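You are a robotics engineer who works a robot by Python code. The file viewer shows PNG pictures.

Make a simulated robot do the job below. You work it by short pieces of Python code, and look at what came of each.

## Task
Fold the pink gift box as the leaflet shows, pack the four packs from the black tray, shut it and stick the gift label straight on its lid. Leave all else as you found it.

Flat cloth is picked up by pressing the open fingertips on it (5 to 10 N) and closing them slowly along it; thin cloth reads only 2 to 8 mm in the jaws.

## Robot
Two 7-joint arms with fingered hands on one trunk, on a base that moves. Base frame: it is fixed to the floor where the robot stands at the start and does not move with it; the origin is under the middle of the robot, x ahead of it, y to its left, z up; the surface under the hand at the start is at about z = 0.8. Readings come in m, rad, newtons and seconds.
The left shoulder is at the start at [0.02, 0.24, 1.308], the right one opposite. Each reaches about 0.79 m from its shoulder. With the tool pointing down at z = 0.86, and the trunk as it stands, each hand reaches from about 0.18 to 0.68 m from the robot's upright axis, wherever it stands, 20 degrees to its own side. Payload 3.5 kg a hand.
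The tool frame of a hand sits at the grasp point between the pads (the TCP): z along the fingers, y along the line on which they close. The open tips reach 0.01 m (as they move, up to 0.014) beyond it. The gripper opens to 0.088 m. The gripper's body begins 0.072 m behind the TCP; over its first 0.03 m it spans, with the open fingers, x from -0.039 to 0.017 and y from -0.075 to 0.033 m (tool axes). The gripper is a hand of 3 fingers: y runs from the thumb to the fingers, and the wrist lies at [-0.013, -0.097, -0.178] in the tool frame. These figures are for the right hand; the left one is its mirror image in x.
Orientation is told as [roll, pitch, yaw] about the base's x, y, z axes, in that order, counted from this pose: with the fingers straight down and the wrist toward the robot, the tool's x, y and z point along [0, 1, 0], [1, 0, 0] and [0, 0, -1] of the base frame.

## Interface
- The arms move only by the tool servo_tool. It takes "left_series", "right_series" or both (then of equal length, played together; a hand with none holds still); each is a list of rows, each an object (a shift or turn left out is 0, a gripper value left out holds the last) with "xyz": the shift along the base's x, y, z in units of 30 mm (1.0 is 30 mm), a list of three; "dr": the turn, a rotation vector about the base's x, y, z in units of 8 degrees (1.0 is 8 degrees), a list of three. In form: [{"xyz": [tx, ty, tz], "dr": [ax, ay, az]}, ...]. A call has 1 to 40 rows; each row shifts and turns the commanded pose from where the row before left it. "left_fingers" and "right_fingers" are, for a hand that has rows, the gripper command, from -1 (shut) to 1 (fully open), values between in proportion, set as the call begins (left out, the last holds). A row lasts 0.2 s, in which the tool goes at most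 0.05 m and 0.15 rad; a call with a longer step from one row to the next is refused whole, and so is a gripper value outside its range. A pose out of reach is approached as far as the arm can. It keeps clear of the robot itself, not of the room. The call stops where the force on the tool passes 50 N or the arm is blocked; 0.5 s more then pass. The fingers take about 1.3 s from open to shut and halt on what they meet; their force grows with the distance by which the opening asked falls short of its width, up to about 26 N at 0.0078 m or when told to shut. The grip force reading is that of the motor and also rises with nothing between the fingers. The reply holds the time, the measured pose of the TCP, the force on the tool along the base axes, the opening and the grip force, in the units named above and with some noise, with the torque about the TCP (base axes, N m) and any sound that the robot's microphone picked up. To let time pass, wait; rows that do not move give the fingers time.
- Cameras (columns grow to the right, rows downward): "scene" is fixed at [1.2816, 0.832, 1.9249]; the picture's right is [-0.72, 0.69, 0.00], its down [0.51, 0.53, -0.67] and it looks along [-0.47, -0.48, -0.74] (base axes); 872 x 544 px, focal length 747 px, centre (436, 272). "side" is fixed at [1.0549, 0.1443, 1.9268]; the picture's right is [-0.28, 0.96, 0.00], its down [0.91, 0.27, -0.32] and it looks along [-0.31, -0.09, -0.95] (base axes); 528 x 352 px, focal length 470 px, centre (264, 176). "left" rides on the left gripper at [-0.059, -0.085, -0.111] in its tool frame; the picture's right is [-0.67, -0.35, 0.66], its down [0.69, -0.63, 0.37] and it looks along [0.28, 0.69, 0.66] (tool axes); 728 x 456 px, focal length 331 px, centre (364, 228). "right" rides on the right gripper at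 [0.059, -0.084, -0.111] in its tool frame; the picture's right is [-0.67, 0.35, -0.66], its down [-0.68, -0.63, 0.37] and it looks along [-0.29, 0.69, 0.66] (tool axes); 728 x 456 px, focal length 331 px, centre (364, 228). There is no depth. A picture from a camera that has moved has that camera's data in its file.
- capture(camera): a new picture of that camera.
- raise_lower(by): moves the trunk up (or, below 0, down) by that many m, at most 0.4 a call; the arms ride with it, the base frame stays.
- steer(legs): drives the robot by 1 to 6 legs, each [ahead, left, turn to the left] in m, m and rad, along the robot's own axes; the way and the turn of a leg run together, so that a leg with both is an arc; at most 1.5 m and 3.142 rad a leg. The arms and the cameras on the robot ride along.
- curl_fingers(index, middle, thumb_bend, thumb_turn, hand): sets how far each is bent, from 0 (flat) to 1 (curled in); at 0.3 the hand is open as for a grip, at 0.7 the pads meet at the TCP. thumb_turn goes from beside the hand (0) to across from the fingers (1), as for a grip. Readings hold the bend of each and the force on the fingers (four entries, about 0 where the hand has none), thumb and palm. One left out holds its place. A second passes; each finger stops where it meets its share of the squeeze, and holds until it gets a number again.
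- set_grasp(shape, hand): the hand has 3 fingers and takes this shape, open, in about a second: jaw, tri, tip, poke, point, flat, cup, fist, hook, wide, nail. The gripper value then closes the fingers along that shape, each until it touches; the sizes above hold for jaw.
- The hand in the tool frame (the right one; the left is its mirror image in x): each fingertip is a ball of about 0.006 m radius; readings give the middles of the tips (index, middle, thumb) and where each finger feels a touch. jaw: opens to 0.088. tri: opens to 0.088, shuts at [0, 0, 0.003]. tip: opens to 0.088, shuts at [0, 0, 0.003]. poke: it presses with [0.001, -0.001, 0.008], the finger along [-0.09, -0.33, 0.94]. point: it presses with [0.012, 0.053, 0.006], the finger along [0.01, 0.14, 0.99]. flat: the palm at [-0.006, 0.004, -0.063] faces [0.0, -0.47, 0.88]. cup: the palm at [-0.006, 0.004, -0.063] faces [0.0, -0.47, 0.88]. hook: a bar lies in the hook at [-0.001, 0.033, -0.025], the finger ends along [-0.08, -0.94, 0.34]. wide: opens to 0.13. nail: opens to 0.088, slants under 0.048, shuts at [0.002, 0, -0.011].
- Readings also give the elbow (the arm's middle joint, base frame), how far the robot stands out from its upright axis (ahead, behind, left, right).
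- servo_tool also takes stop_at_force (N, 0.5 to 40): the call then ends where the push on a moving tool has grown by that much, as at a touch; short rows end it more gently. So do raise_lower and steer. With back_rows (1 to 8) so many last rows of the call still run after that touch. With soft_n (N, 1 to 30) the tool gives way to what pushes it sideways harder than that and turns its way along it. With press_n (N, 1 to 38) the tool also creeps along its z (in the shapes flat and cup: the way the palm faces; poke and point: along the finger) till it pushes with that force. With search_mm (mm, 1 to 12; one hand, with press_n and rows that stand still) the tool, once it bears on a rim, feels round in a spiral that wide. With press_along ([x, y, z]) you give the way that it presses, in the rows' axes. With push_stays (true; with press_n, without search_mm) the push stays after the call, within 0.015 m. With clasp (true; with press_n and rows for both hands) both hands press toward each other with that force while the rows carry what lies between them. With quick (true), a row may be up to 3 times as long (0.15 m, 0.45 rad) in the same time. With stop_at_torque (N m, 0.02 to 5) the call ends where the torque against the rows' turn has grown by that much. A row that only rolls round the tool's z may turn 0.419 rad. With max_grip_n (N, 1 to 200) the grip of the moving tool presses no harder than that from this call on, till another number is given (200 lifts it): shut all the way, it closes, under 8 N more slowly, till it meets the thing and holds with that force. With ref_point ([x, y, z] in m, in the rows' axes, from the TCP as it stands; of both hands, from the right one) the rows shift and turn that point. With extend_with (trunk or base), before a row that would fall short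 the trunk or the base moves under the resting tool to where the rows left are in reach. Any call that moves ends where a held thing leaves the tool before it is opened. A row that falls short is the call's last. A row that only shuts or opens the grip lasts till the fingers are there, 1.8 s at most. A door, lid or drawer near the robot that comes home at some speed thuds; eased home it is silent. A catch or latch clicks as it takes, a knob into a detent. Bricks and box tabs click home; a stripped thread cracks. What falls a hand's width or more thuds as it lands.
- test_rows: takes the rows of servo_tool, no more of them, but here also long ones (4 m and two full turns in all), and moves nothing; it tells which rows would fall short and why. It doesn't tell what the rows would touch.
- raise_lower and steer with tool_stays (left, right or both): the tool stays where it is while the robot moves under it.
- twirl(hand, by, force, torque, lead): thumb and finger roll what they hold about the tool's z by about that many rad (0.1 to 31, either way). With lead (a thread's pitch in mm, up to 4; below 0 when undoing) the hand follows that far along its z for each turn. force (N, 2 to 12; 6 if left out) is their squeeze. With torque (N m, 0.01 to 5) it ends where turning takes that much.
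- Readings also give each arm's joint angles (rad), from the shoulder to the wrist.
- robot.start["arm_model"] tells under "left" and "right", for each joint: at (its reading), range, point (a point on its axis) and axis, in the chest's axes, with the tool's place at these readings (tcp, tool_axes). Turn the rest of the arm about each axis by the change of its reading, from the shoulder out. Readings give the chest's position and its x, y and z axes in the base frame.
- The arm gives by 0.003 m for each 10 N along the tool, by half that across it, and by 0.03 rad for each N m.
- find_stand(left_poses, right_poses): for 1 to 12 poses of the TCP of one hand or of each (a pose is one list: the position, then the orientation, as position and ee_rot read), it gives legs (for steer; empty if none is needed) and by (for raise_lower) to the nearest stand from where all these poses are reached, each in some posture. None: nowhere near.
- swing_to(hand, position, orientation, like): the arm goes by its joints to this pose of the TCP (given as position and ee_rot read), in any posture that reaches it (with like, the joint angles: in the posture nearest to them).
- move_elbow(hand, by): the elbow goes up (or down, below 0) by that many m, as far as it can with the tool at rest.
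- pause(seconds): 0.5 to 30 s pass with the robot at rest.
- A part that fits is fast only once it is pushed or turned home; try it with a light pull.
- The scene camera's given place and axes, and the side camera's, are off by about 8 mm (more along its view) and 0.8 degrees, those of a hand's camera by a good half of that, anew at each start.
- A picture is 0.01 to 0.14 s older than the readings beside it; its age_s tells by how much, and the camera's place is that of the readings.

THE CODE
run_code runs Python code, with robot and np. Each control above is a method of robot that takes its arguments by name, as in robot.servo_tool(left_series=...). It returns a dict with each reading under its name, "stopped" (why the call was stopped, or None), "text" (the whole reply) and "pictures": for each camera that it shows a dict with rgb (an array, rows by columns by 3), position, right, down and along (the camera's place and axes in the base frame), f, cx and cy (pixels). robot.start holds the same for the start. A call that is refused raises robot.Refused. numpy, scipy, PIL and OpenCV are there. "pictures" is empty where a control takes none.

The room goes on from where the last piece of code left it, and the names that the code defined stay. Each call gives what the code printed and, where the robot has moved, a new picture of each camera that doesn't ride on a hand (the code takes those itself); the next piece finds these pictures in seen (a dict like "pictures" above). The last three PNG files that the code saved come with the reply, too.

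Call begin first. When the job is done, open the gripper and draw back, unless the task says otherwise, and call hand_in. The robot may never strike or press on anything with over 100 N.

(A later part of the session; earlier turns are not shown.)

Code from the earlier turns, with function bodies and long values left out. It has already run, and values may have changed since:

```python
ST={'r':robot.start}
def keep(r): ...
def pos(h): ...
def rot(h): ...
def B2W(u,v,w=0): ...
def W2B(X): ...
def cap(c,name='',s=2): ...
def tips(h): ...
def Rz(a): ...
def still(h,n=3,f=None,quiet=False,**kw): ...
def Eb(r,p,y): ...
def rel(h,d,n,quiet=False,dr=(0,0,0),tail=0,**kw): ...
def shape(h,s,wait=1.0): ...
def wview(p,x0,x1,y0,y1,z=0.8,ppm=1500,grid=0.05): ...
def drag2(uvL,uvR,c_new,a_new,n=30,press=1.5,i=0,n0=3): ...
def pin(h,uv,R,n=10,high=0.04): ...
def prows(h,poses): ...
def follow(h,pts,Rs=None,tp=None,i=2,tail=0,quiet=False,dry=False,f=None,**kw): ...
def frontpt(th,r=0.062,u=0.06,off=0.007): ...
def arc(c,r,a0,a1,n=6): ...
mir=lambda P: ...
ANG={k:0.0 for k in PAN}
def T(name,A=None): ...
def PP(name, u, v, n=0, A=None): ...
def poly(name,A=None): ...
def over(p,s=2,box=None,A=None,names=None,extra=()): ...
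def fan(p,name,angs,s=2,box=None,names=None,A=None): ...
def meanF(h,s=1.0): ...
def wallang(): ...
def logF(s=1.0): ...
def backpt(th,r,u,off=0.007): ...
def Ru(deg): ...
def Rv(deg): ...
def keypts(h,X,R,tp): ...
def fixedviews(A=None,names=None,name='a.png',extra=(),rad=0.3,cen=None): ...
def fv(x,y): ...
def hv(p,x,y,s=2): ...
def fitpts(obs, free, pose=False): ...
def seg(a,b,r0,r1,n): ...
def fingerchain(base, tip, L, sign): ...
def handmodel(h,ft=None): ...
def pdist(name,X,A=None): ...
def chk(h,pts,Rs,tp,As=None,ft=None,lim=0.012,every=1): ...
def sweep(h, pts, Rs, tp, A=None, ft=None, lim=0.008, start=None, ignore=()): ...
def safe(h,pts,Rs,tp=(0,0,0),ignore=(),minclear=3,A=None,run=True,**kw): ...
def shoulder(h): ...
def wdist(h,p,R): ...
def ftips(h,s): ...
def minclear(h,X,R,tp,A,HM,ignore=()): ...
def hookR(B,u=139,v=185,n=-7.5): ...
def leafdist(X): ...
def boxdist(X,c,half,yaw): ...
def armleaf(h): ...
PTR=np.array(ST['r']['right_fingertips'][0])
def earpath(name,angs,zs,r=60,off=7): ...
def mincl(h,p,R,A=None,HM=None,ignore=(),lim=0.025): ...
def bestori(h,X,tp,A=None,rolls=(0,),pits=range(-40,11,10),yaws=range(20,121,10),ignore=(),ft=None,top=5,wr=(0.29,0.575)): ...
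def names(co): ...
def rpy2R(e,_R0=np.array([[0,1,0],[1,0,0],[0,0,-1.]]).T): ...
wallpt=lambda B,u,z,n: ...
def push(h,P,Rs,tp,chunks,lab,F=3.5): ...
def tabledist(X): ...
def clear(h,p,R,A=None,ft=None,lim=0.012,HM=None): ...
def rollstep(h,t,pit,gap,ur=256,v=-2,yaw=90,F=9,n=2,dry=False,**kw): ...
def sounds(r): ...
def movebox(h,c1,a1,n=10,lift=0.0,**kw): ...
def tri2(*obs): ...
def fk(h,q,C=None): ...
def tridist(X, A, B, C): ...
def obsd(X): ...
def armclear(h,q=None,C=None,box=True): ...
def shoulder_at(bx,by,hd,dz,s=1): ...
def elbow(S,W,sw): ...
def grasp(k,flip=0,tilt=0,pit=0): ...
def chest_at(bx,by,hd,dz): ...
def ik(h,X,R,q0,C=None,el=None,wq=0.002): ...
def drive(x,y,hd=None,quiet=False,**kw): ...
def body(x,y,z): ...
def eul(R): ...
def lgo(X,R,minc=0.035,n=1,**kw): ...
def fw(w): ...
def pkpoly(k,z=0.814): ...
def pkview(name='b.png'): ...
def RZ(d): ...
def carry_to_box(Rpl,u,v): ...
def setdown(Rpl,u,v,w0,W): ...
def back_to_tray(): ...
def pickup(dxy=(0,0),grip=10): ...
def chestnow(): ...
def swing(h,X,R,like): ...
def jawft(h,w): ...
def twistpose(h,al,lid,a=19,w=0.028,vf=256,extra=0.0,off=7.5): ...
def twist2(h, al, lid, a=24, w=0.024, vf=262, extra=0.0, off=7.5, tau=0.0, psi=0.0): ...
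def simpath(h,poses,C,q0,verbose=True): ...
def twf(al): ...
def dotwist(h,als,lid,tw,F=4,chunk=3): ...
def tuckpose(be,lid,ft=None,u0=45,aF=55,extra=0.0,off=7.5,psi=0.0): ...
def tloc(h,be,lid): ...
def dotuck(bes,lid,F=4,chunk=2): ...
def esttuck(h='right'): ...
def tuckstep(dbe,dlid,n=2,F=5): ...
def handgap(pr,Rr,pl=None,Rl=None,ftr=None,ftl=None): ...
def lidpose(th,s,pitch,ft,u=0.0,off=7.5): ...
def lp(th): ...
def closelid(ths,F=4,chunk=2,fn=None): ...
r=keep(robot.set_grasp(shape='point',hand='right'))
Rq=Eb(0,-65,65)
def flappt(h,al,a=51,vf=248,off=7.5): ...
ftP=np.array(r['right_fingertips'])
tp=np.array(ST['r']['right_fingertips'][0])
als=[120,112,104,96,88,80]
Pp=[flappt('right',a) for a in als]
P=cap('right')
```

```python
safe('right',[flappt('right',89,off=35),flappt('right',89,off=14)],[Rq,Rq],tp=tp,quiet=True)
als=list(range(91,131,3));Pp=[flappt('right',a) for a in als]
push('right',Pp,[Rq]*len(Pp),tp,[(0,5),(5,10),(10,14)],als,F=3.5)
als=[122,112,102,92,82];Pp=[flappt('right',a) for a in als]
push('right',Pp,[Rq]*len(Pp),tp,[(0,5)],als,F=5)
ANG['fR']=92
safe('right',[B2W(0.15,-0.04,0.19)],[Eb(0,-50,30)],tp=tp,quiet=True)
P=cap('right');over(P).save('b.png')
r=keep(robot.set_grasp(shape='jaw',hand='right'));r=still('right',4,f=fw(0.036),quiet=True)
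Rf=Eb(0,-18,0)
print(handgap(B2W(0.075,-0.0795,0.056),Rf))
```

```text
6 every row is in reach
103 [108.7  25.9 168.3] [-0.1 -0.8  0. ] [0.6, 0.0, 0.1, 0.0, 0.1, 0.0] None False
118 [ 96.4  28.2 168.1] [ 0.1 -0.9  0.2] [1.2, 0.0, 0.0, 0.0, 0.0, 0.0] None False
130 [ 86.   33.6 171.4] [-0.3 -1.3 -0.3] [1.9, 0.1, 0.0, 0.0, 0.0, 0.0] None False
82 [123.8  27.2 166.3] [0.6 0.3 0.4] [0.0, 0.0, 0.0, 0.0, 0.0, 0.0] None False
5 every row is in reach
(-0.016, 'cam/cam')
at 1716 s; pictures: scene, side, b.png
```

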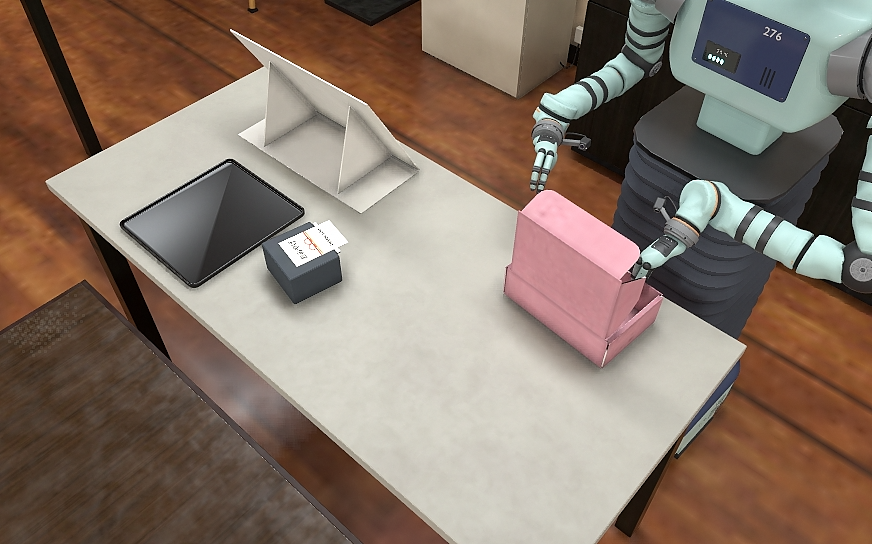

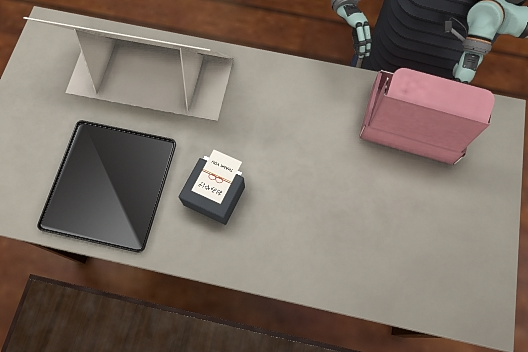

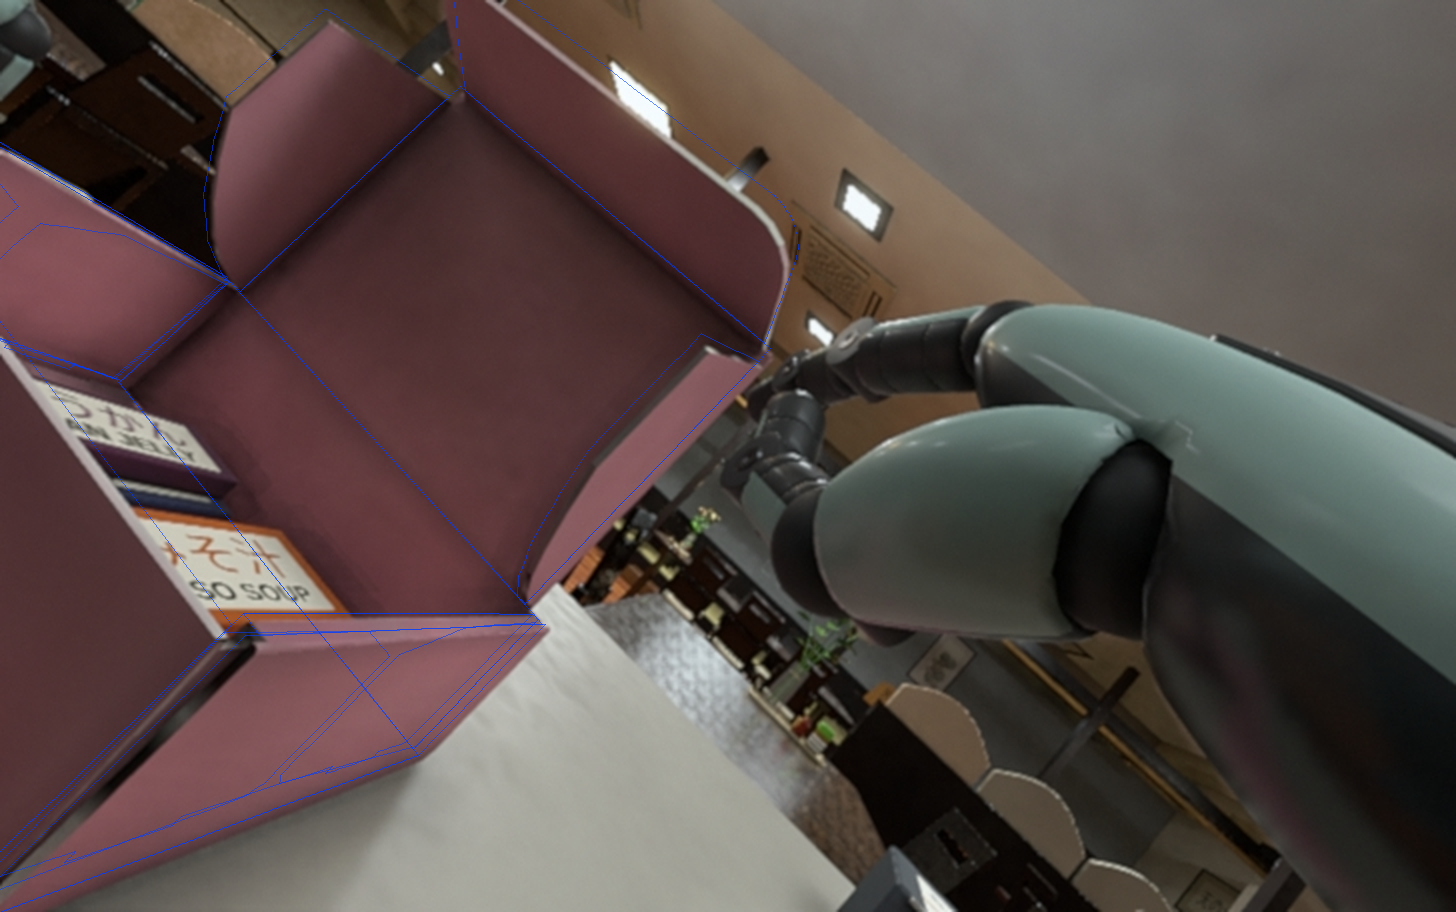

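```python
r=rel('left',[0,0,0.003],1,quiet=True)
r=still('left',5,f=fw(0.036),max_grip_n=200,quiet=True)
r=rel('left',[0,0,0.045],4,quiet=True,stop_at_force=3);print(r['stopped'])
safe('left',[B2W(-0.10,-0.08,0.13),B2W(-0.20,-0.03,0.17)],[rot('left'),Eb(0,-40,-45)],quiet=True)
r=keep(robot.set_grasp(shape='point',hand='left'))
safe('right',[B2W(0.10,-0.08,0.13),B2W(0.05,-0.082,0.105)],[Eb(0,-25,10),Rf],quiet=True)
P=cap('right');over(P).save('b.png')
r=safe('right',[B2W(0.05,-0.080,0.08),B2W(0.05,-0.0785,0.056)],[Rf,Rf],stop_at_force=3,quiet=True);assert not r['stopped']
r=still('right',6,f=-1,max_grip_n=20);print(np.round(W2B(tips('right'))*1000,1).tolist())
r=still('right',5,press_n=12,push_stays=True,press_along=[0,0,-1],quiet=True);print(np.round(W2B(tips('right'))*1000,1).tolist())
P=cap('left');over(P).save('c.png')
```

```text
None
9 every row is in reach
6 every row is in reach
2 every row is in reach
right p [0.3556 0.317  0.8567] e [ -0.1 -18.   -1.7] F [-0.3, -0.1, -0.8] w 0.0006 ff [11.0, 6.6, 0.1, 0.0, 18.2, 0.0]
  >> left_mean force: [-0.04, 0.1, 0.0]
  >> right_mean force: [-0.03, 0.03, 0.07]
  >> right_touch: [[0.0061, -0.0002, 0.0027], [-0.0077, 0.0008, 0.0024], [0.0003, -0.0029, 0.0016]]
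  >> stops so far: 1, the hardest at 52 N
t 1733.5 stopped None
[[45.4, -76.3, 54.7], [59.6, -75.4, 54.8], [51.5, -85.8, 53.1]]
[[45.8, -76.4, 53.7], [59.8, -77.1, 53.4], [52.5, -87.4, 52.6]]
at 1735 s; pictures: scene, side, b.png, c.png
```

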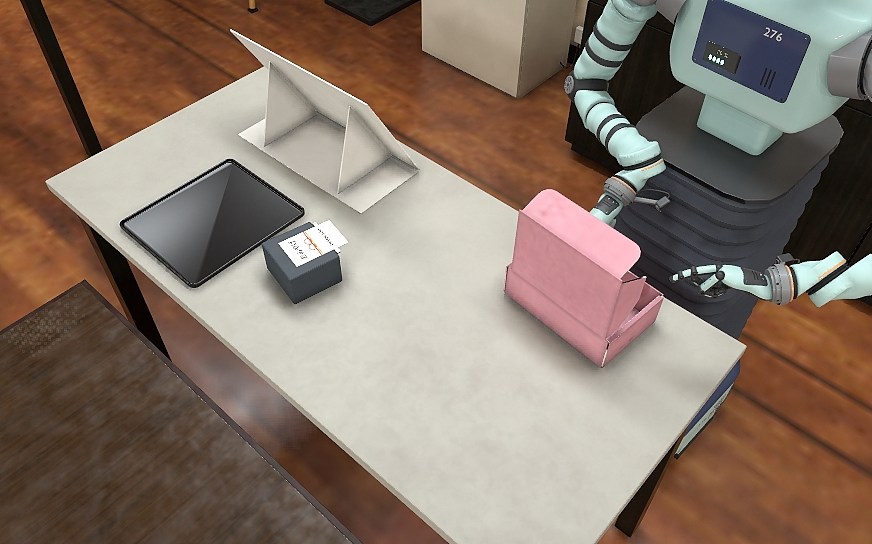

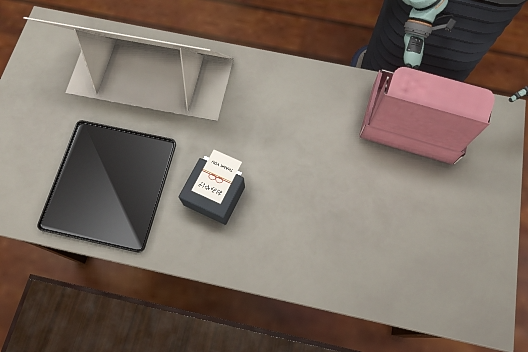

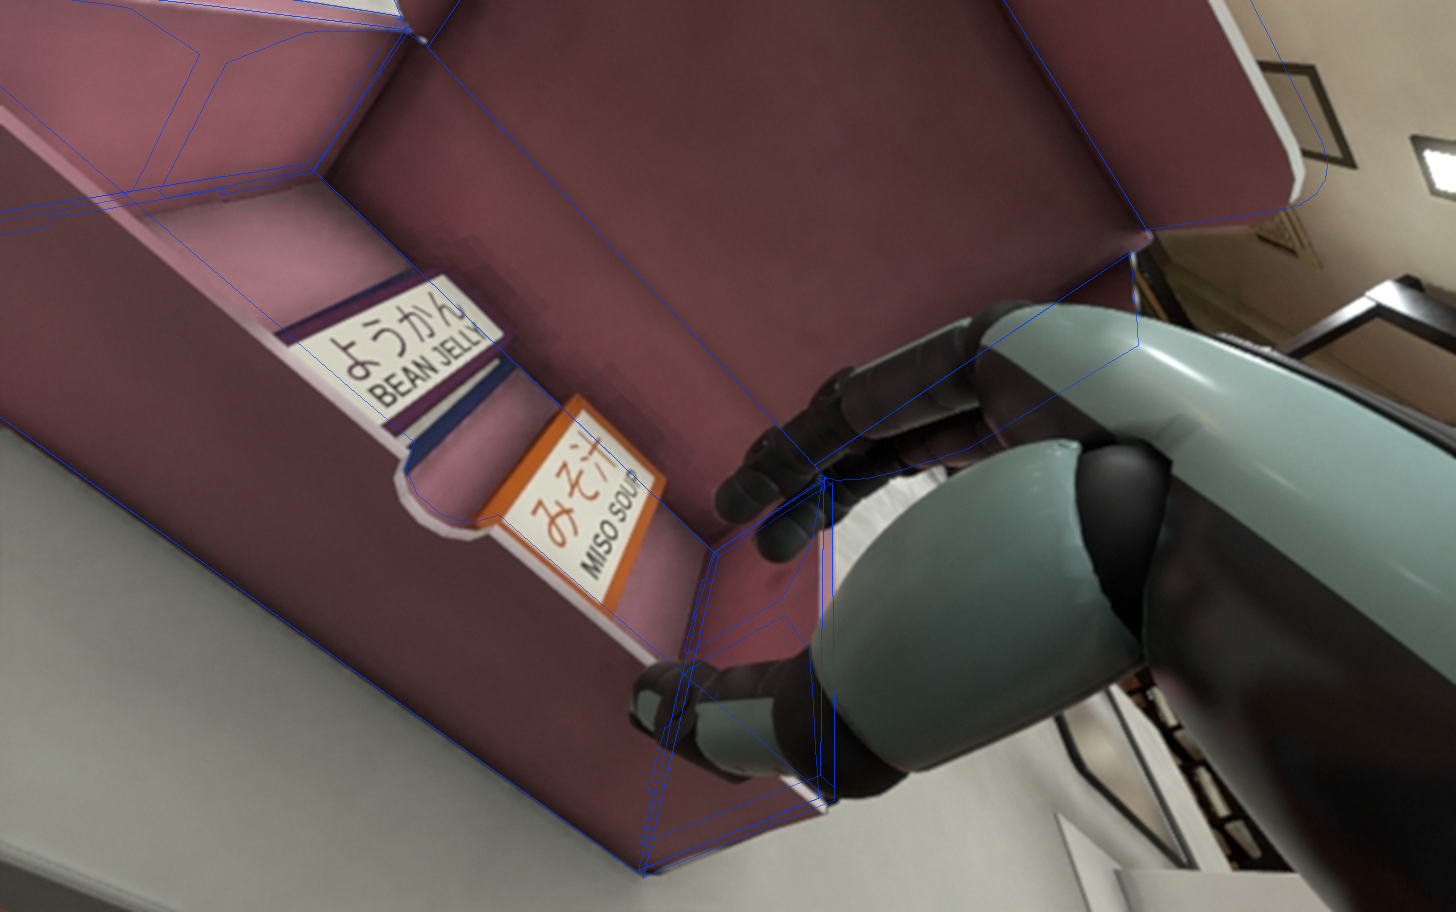

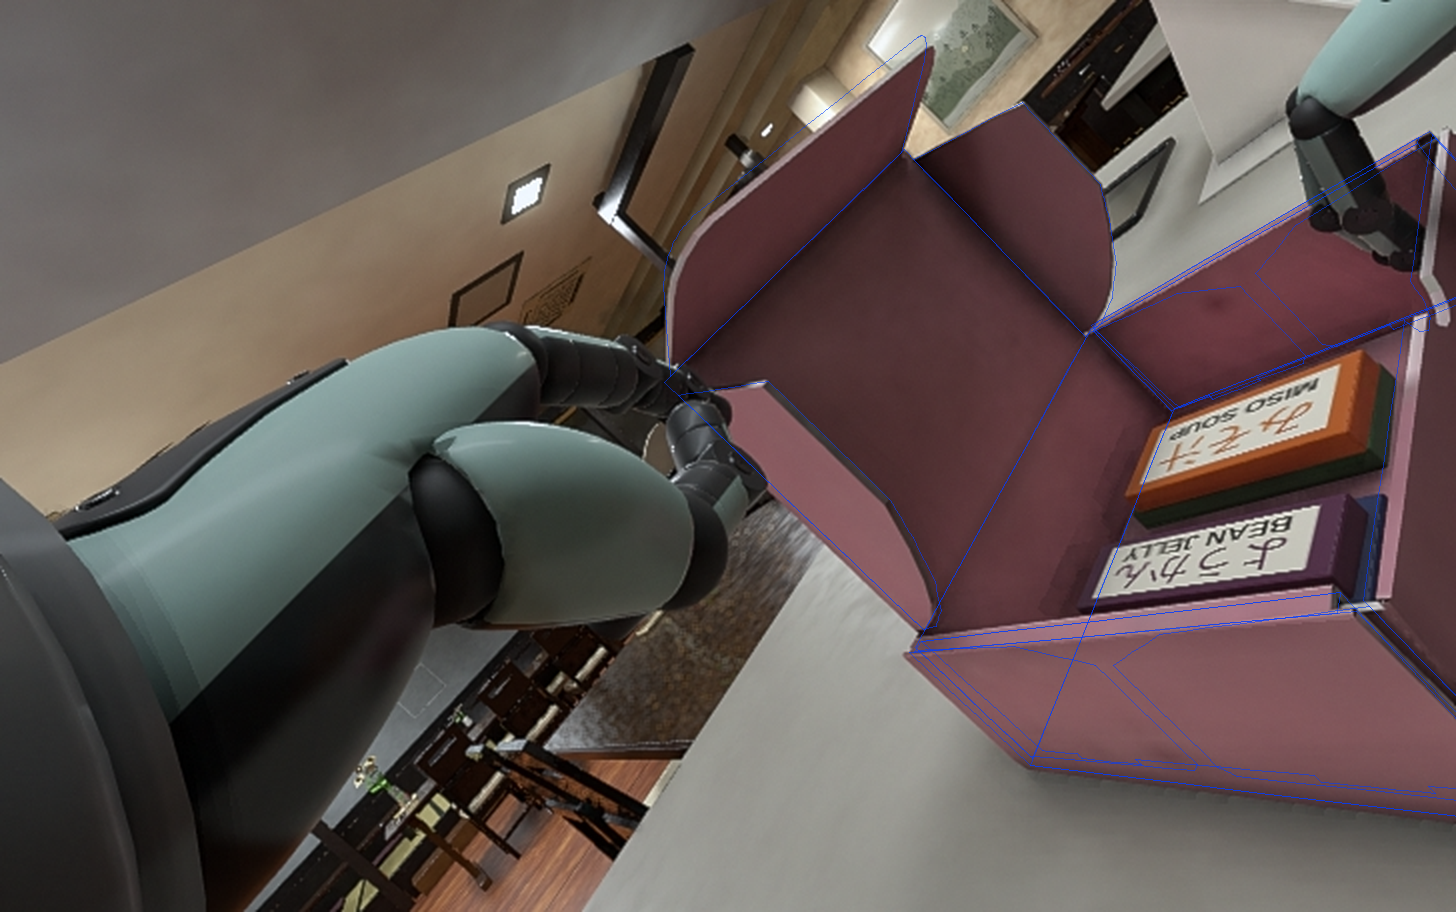

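```python
tpl=np.array(ST['r']['left_fingertips'][0]);print(tpl)
Rql=Eb(0,-65,-65)
safe('left',[flappt('left',82,off=45),flappt('left',82,off=15)],[Rql,Rql],tp=tpl,quiet=True)
print(armclear('left'),handgap(pos('right'),rot('right')))
als=list(range(82,122,3));Pp=[flappt('left',a) for a in als]
assert follow('left',Pp,Rql,tp=tpl,dry=True)
push('left',Pp,[Rql]*len(Pp),tpl,[(0,3),(3,7),(7,11),(11,14)],als,F=3.5)
ANG['fL']=121;P=cap('left');over(P).save('b.png')
als=[113,105,97,89,81];Pp=[flappt('left',a) for a in als]
push('left',Pp,[Rql]*len(Pp),tpl,[(k,k+1) for k in range(5)],als,F=5)
ANG['fL']=92
safe('left',[B2W(-0.15,-0.03,0.19)],[Eb(0,-50,-35)],tp=tpl,quiet=True)
P=cap('left');over(P).save('c.png');fixedviews(name='a.png',cen=B2W(0,0.02,0.1),rad=0.22)
```

```text
[-0.0112  0.0519 -0.0007]
5 every row is in reach
(0.071, 'table') (0.2, 'index/index')
14 every row is in reach
88 [-122.3   27.7  168.7] [ 0.3  0.6 -0.4] [0.6, 0.1, 0.1, 0.0, 0.0, 0.0] None False
100 [-111.5   25.8  167.7] [-0.5  1.2  0.2] [1.1, 0.1, 0.1, 0.0, 0.0, 0.0] None False
112 [-102.4   26.7  168.6] [-0.7  1.8  0.6] [1.6, 0.1, 0.1, 0.0, 0.0, 0.0] None False
121 [-89.5  30.3 169.4] [0.1 2.4 0.5] [1.8, 0.2, 0.0, 0.0, 0.1, 0.0] None False
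113 [-99.4  27.2 167.9] [-0.1  1.6 -0.3] [1.2, 0.0, 0.0, 0.0, 0.0, 0.0] None False
105 [-105.8   26.1  168.4] [-0.6  0.1  0.2] [0.8, 0.0, 0.1, 0.0, 0.1, 0.0] None False
97 [-113.5   27.3  168.6] [ 0.  -0.2 -0.3] [0.3, 0.0, 0.1, 0.0, 0.0, 0.0] None False
89 [-119.3   25.1  167.9] [ 0.3  0.4 -0.1] [0.3, 0.0, 0.0, 0.1, 0.1, 0.1] None False
81 [-127.4   30.3  169.5] [0.1 1.1 0.3] [0.0, 0.1, 0.1, 0.0, 0.1, 0.0] None False
5 every row is in reach
at 1748 s; pictures: scene, side, b.png, c.png, a.png
```

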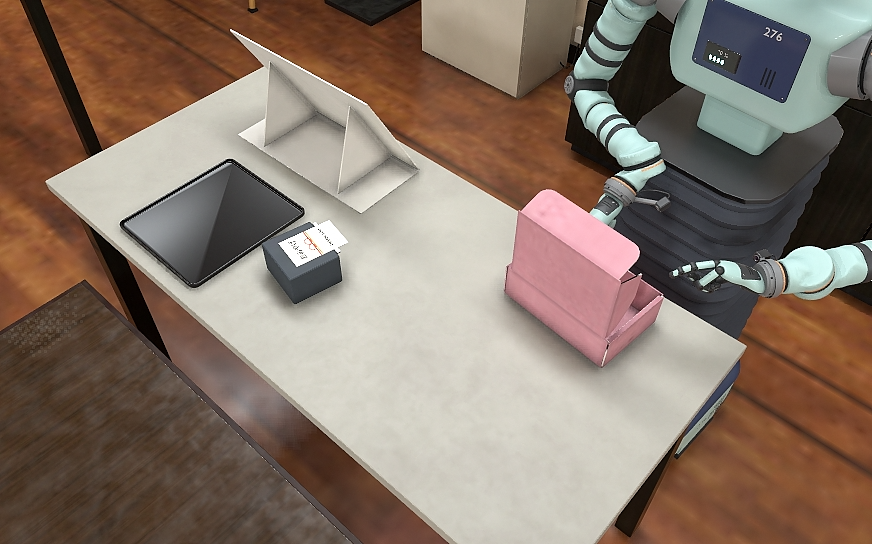

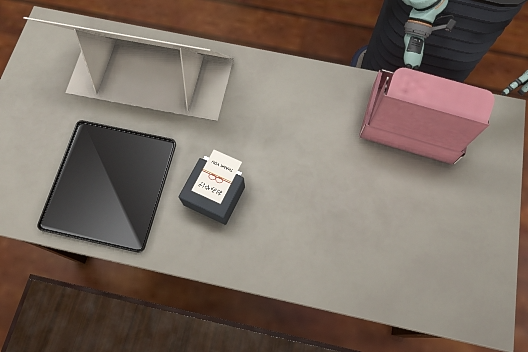

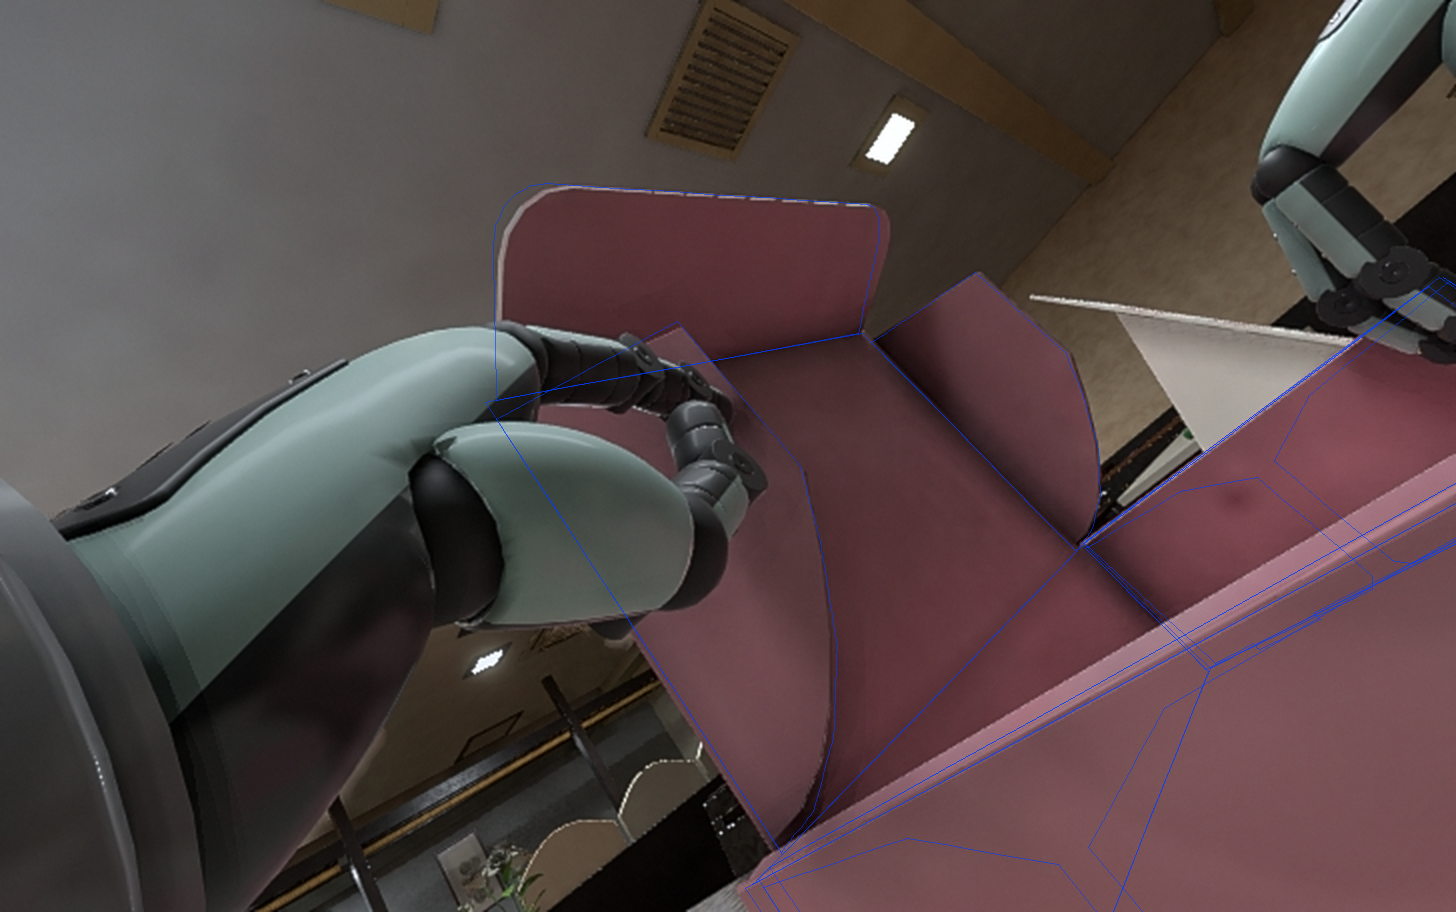

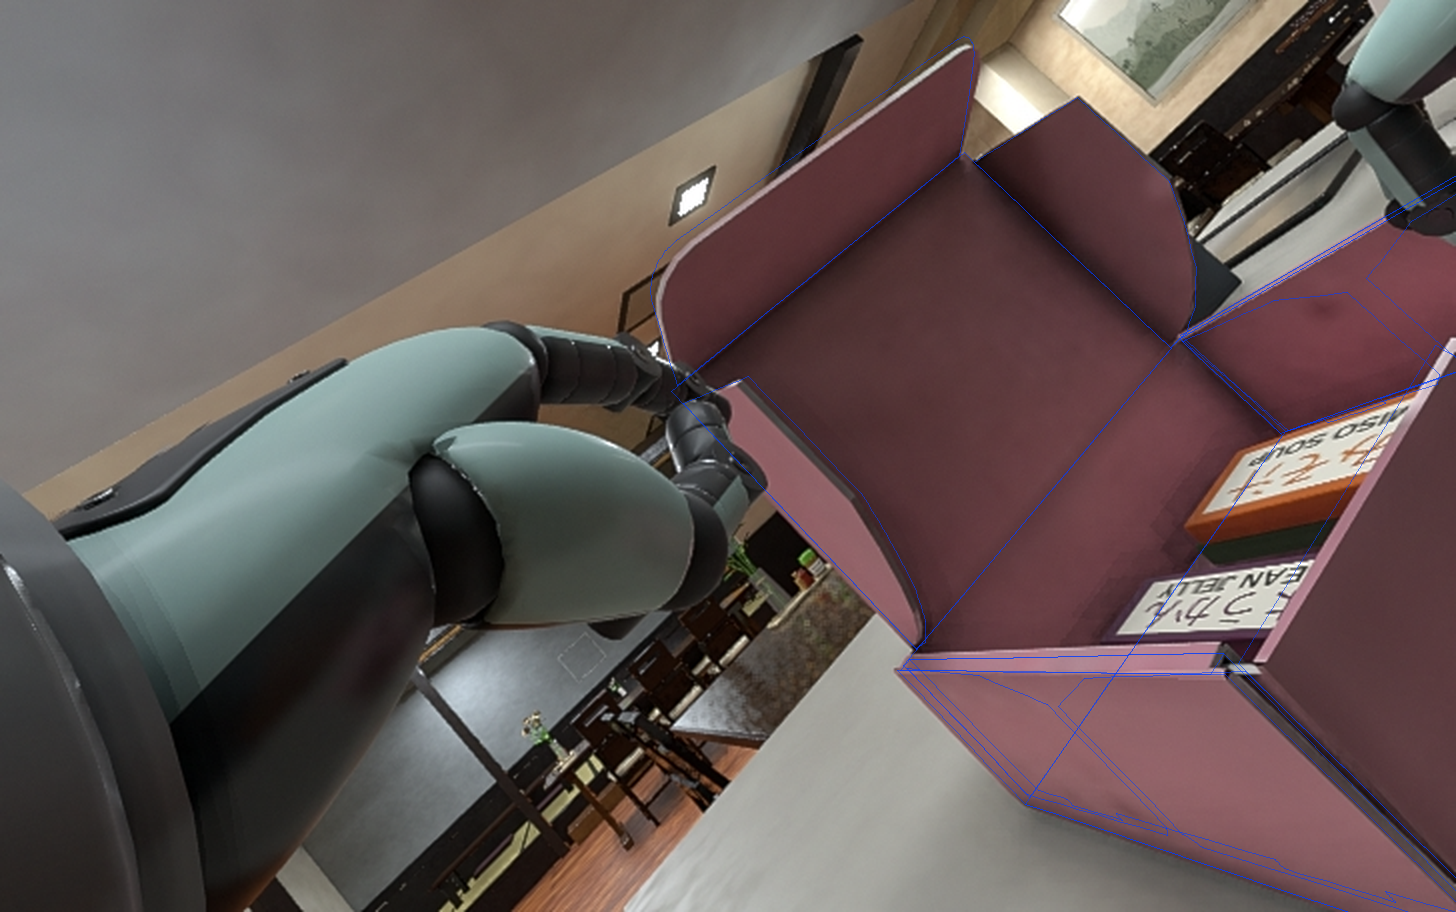

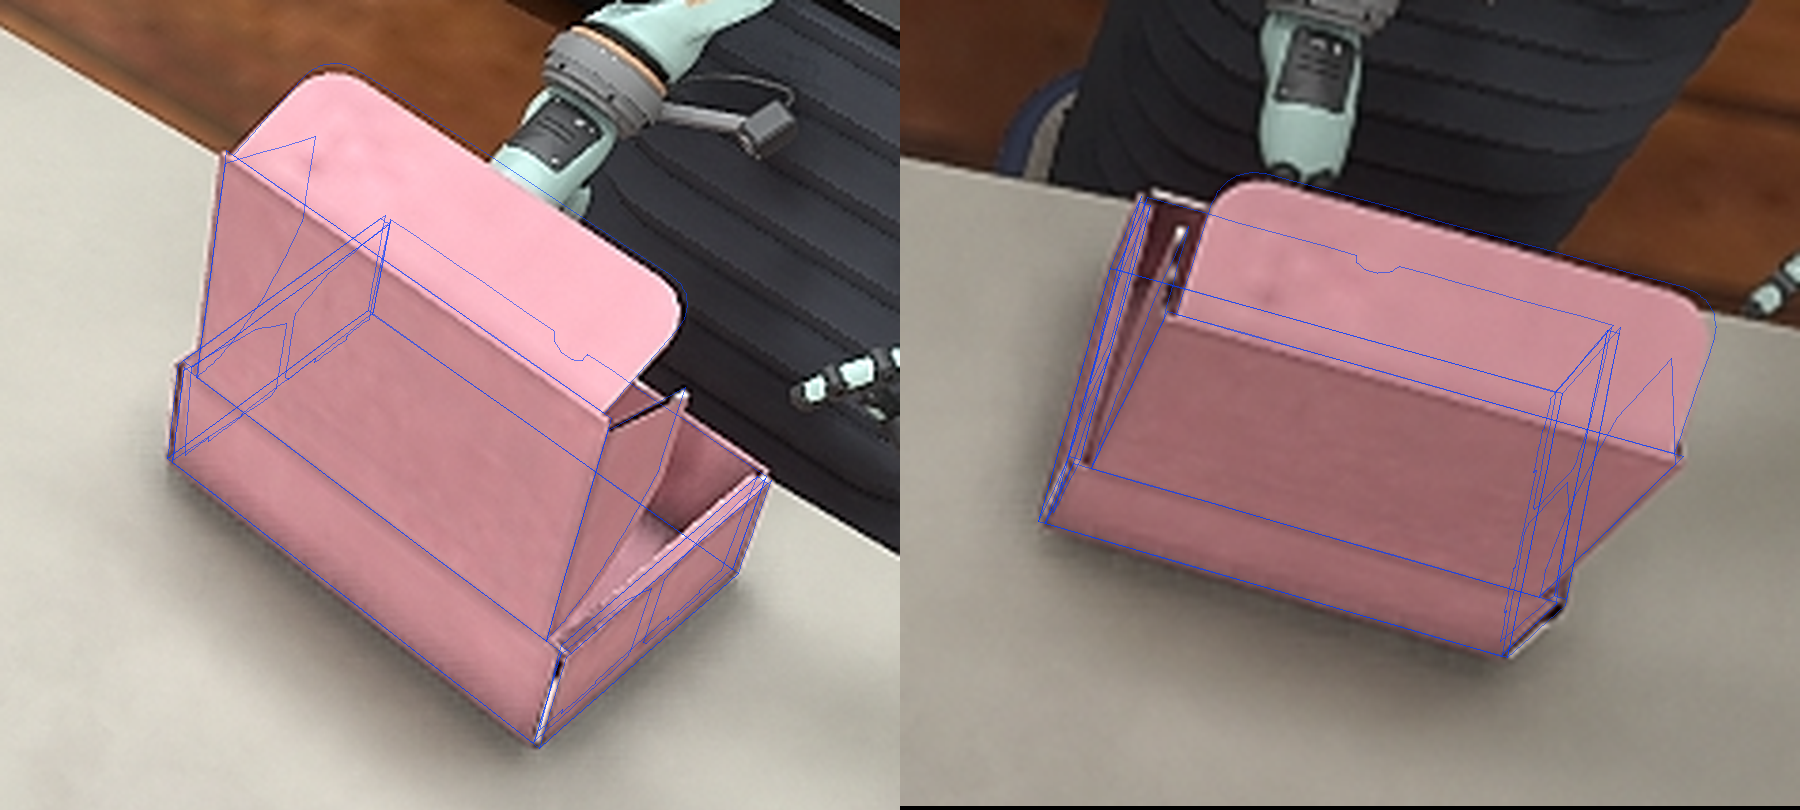

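```python
ANG['fL']=91;ANG['fR']=91;ANG['tuck']=67;ANG['F']=87.5
safe('left',[B2W(-0.19,-0.01,0.26),B2W(-0.16,0.03,0.33)],[Eb(0,-25,-30),Eb(0,0,-15)],tp=tpl,quiet=True)
r=keep(robot.set_grasp(shape='jaw',hand='left'));r=still('left',3,f=1,quiet=True)
ftL=np.array(r['left_fingertips']);print(ftL)
def lpl(th):
    return lidpose(th,np.interp(th,[30,50,90],[128,131,141]),np.interp(th,[30,40,50,65,80,90],[-10,-4,1,7,13,17]),ftL)
for th in (90,70,55,48,42):
    p,R,A=lpl(th);print(th,clear('left',p,R,A,ftL,lim=0.01),handgap(pos('right'),rot('right'),p,R,None,ftL),[c for c in clear('right',pos('right'),rot('right'),A,lim=0.03) if 'tuck' in c or 'fR' in c])
p,R,A=lpl(90);n=T('lid',A)[:3,2]
safe('left',[p+[0,0,0.11],p-n*0.012+[0,0,0.05],p-n*0.007],[R,R,R])
PS=[lpl(th) for th in range(90,29,-4)]
follow('left',[q[0] for q in PS],[q[1] for q in PS],tp=(0,0,0),dry=True)
```

```text
8 every row is in reach
[[-0.0046  0.0498  0.0018]
 [ 0.0095  0.0494  0.0038]
 [-0.0006 -0.0498  0.0007]]
90 ['index-lid:1', 'middle-lid:-1', 'index-tuck:4', 'middle-tuck:-1'] (0.131, 'palm/thumb') []
70 ['index-lid:1', 'middle-lid:0', 'index-tuck:9', 'middle-tuck:3', 'thumb-tuck:9'] (0.09, 'palm/thumb') []
55 ['index-lid:1', 'middle-lid:-0', 'middle-tuck:7', 'thumb-tuck:9'] (0.061, 'palm/thumb') []
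48 ['index-lid:2', 'middle-lid:-0', 'middle-tuck:9'] (0.047, 'palm/thumb') ['palm-tuck:26']
42 ['index-lid:2', 'middle-lid:-0', 'middle-tuck:10'] (0.036, 'palm/thumb') ['index-tuck:21', 'middle-tuck:21', 'thumbbase-tuck:29', 'palm-tuck:6']
clearance {'thumb-tuck': (4.0, 2)}
9 every row is in reach
left p [0.4864 0.3666 1.0279] e [ 0.2 16.7 -1.7] F [-1.1, -0.9, 0.4] w 0.0858 ff [0.1, 0.1, 0.0, 0.0, 1.0, 0.0]
  >> left_touch: [-, -, [-0.0021, -0.0376, -0.0115]]
  >> right_still pressing with: 12
  >> right_touch: [[0.0039, 0.0005, 0.0018], [-0.0092, 0.0003, 0.0022], [-0.0002, -0.0027, 0.0028]]
  >> stops so far: 1, the hardest at 52 N
t 1754.7 stopped None
   tips [[2.8, 96.6, 211.8], [-11.3, 95.7, 210.1], [-1.3, 0.5, 241.6]]
16 every row is in reach
at 1755 s; pictures: scene, side
```

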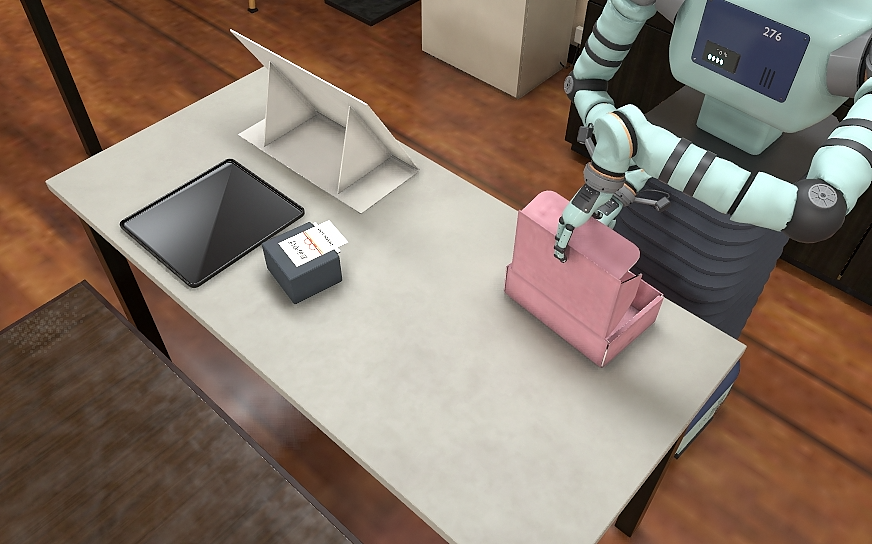

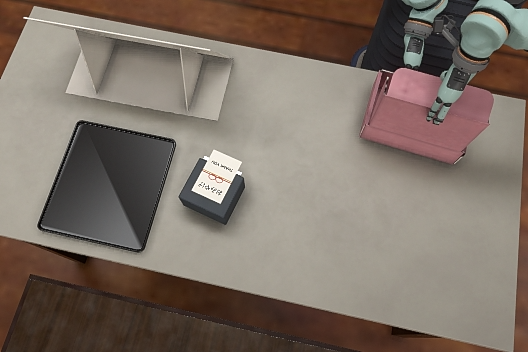

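```python
def closelid(ths,F=3,chunk=2,fn=None,h='left',lim=4.0):
    o='right' if h=='left' else 'left'
    for i in range(0,len(ths),chunk):
        PS=[fn(t) for t in ths[i:i+chunk]]
        r=follow(h,[q[0] for q in PS],[q[1] for q in PS],tp=(0,0,0),stop_at_force=F,quiet=True);th=ths[i:i+chunk][-1]
        t=W2B(tips(h)[:2].mean(0))*1000;d=np.array([79.5-t[1],t[2]-74]);rr=np.hypot(*d);est=np.degrees(np.arctan2(d[1],d[0])-np.arcsin(7.5/rr))
        print(th,'est',round(est,1),'s',round(rr),r[h+'_wrist_force'],r[h+'_finger forces'],o,r[o+'_wrist_force'],r['stopped'],'out of reach' in r['text'],sounds(r))
        ANG['lid']=90-est-(ANG['B']-90)
        if r['stopped'] or 'out of reach' in r['text'] or sum(r[h+'_finger forces'][:2])>lim: return False
    return True
closelid([90,86,82,78,74,71,68,65,62,59,56,53,51,49],fn=lpl)
P=cap('right');over(P).save('b.png');fixedviews(name='a.png',cen=B2W(0,0.0,0.1),rad=0.22)
```

```text
86 est 85.7 s 141 [1.1, -0.8, -0.1] [0.2, 0.0, 0.1, 0.1, 0.1, 0.0] right [-0.1, 0.6, 11.7] None False []
78 est 76.6 s 139 [0.4, 0.9, 0.1] [0.6, 0.2, 0.0, 0.0, 0.1, 0.0] right [0.6, 1.2, 12.5] None False []
71 est 70.6 s 137 [0.4, -0.5, 0.5] [0.5, 0.4, 0.0, 0.0, 0.0, 0.0] right [-0.9, 1.0, 13.1] None False []
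65 est 65.1 s 137 [1.1, -0.8, 0.5] [0.5, 1.0, 0.0, 0.1, 0.1, 0.1] right [-1.1, 1.1, 13.5] None False []
59 est 58.6 s 135 [1.0, -0.7, 1.0] [0.8, 1.0, 0.0, 0.1, 0.0, 0.0] right [-1.5, 1.2, 12.6] None False []
53 est 50.5 s 133 [1.6, -0.7, 1.0] [1.9, 0.1, 0.1, 0.0, 0.0, 0.0] right [-1.6, 0.9, 12.5] None False []
49 est 47.9 s 135 [1.5, -0.6, 0.1] [1.6, 0.0, 0.0, 0.0, 0.0, 0.0] right [-1.4, 2.8, 11.4] None False []
at 1763 s; pictures: scene, side, b.png, a.png
```

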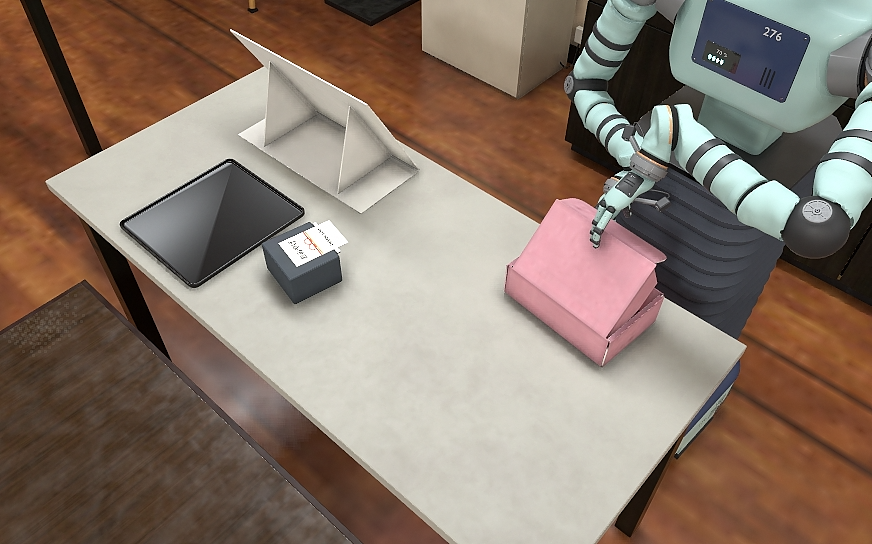

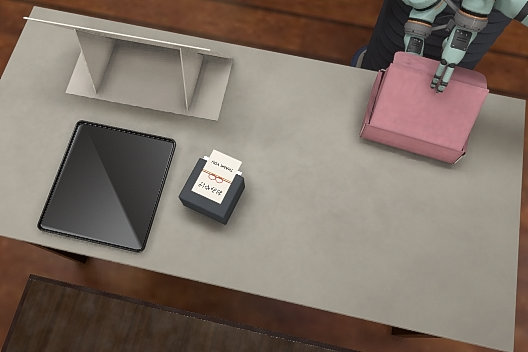

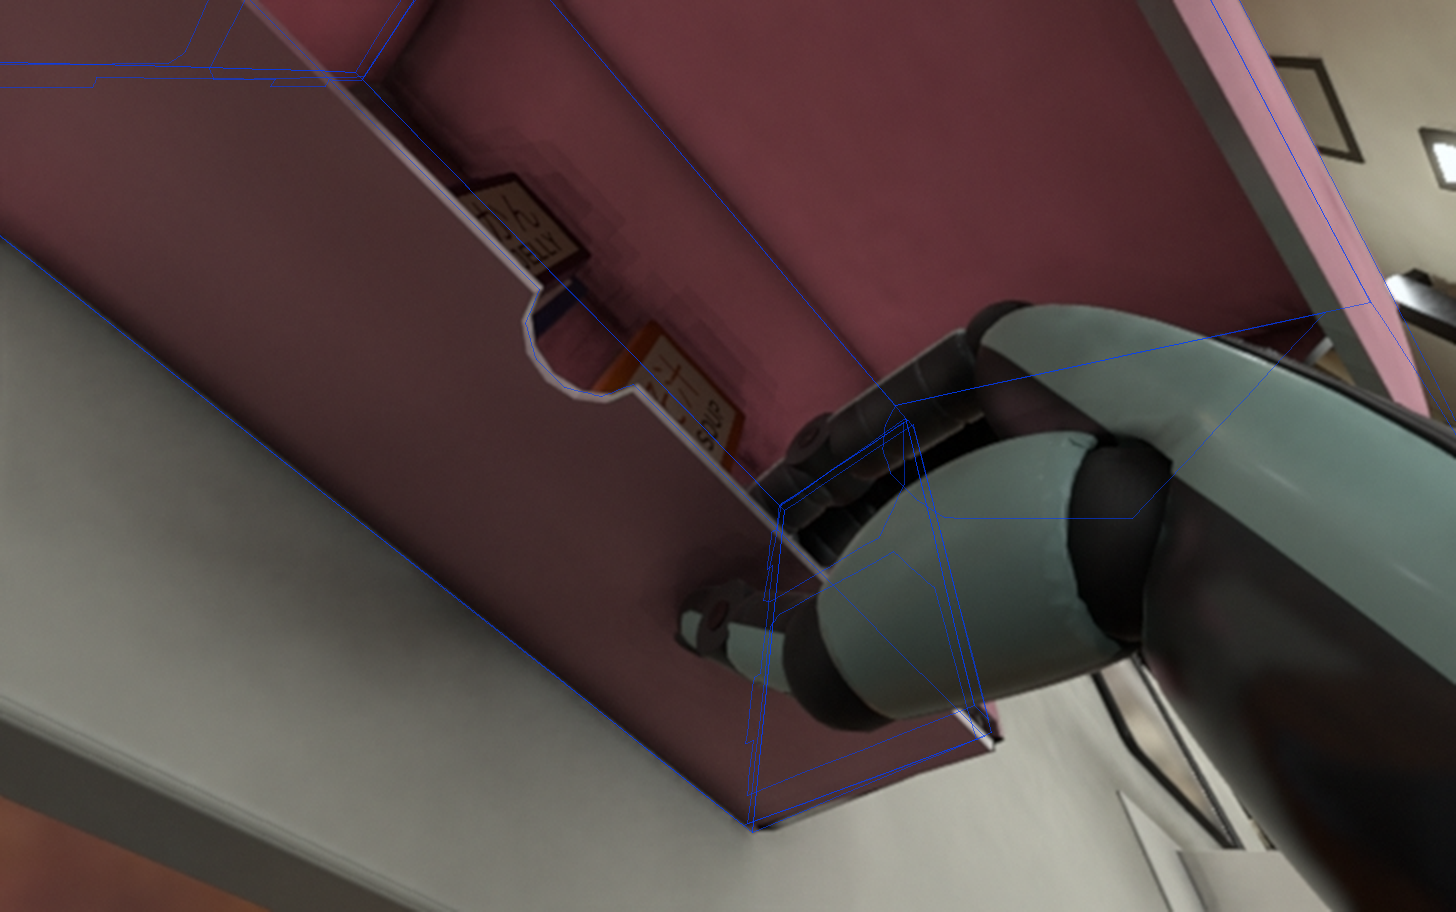

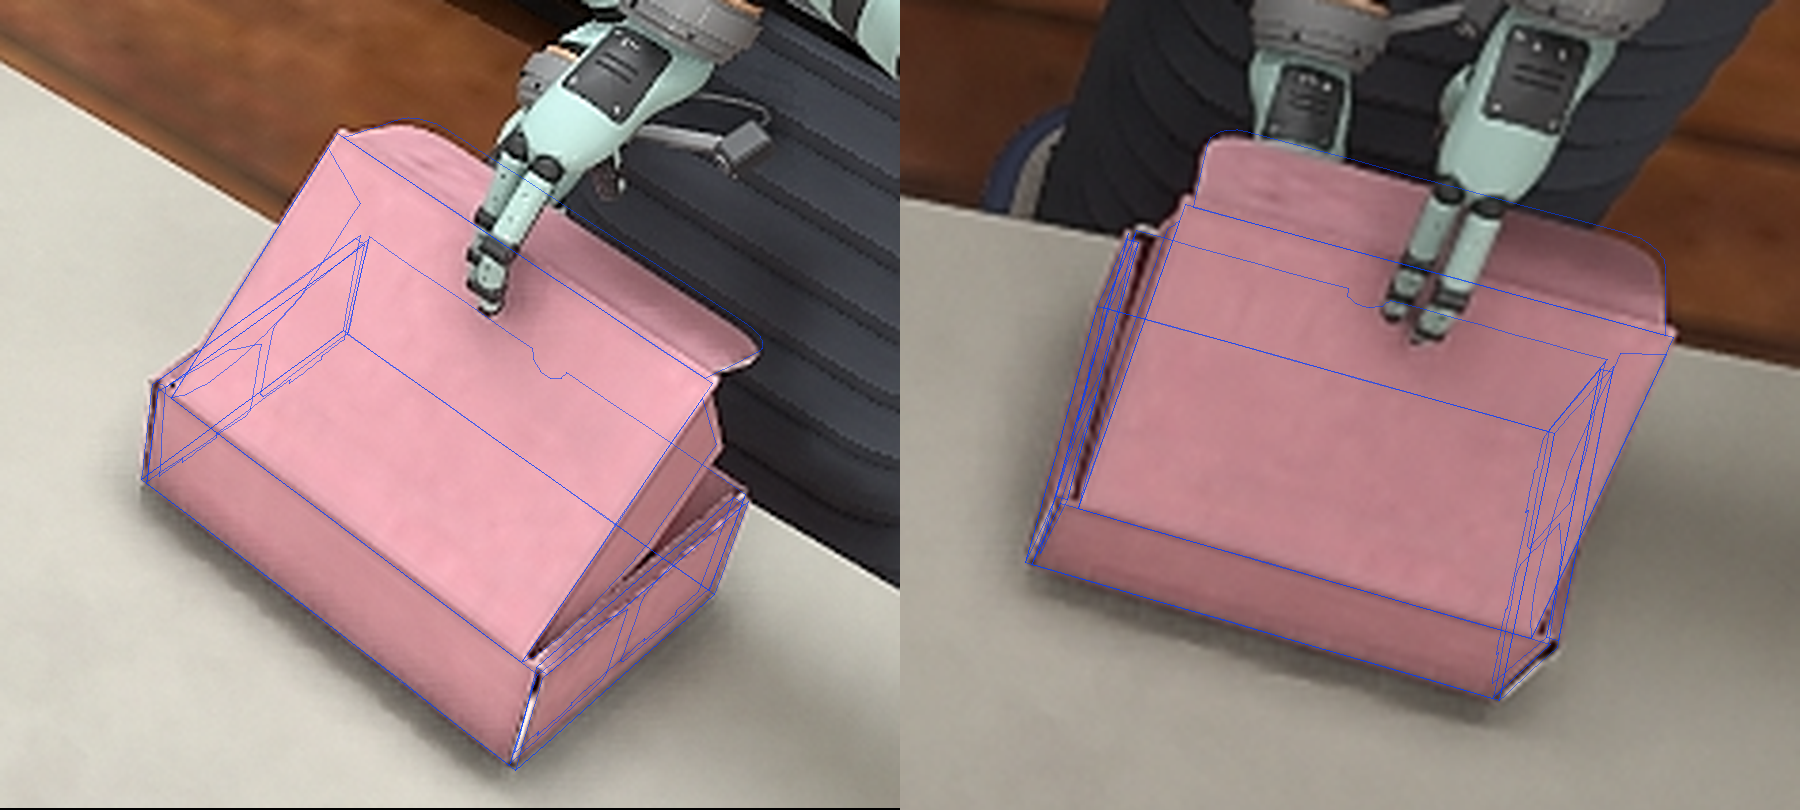

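```python
ANG['tuck']=69
closelid([54],fn=lpl,chunk=1)
ft28=jawft('right',0.026)
Pp=[B2W(0.05,-0.080,0.066),B2W(0.052,-0.083,0.078),B2W(0.056,-0.09,0.092),B2W(0.08,-0.115,0.10),B2W(0.16,-0.125,0.11),B2W(0.21,-0.06,0.14)]
RR=[Eb(0,-25,0),Eb(0,-33,0),Eb(0,-40,3),Eb(0,-42,15),Eb(0,-35,30),Eb(0,-20,50)]
print(sweep('right',Pp,RR,(0,0,0),ft=ft28,lim=0.015))
print([handgap(p,R,ftr=ft28) for p,R in zip(Pp,RR)])
follow('right',Pp,RR,tp=(0,0,0),dry=True)
```

```text
54 est 52.0 s 134 [1.3, 0.2, 0.7] [1.0, 0.0, 0.0, 0.0, 0.1, 0.0] right [-0.7, -0.3, 12.9] None False []
{'index-F': (13.0, 1), 'middle-F': (13.0, 1), 'thumb-F': (7.0, 0)}
[(0.052, 'palm/thumb'), (0.05, 'palm/thumb'), (0.052, 'index/thumb'), (0.076, 'index/thumb'), (0.144, 'index/thumb'), (0.162, 'palm/cam')]
12 every row is in reach
at 1764 s; pictures: scene, side
```

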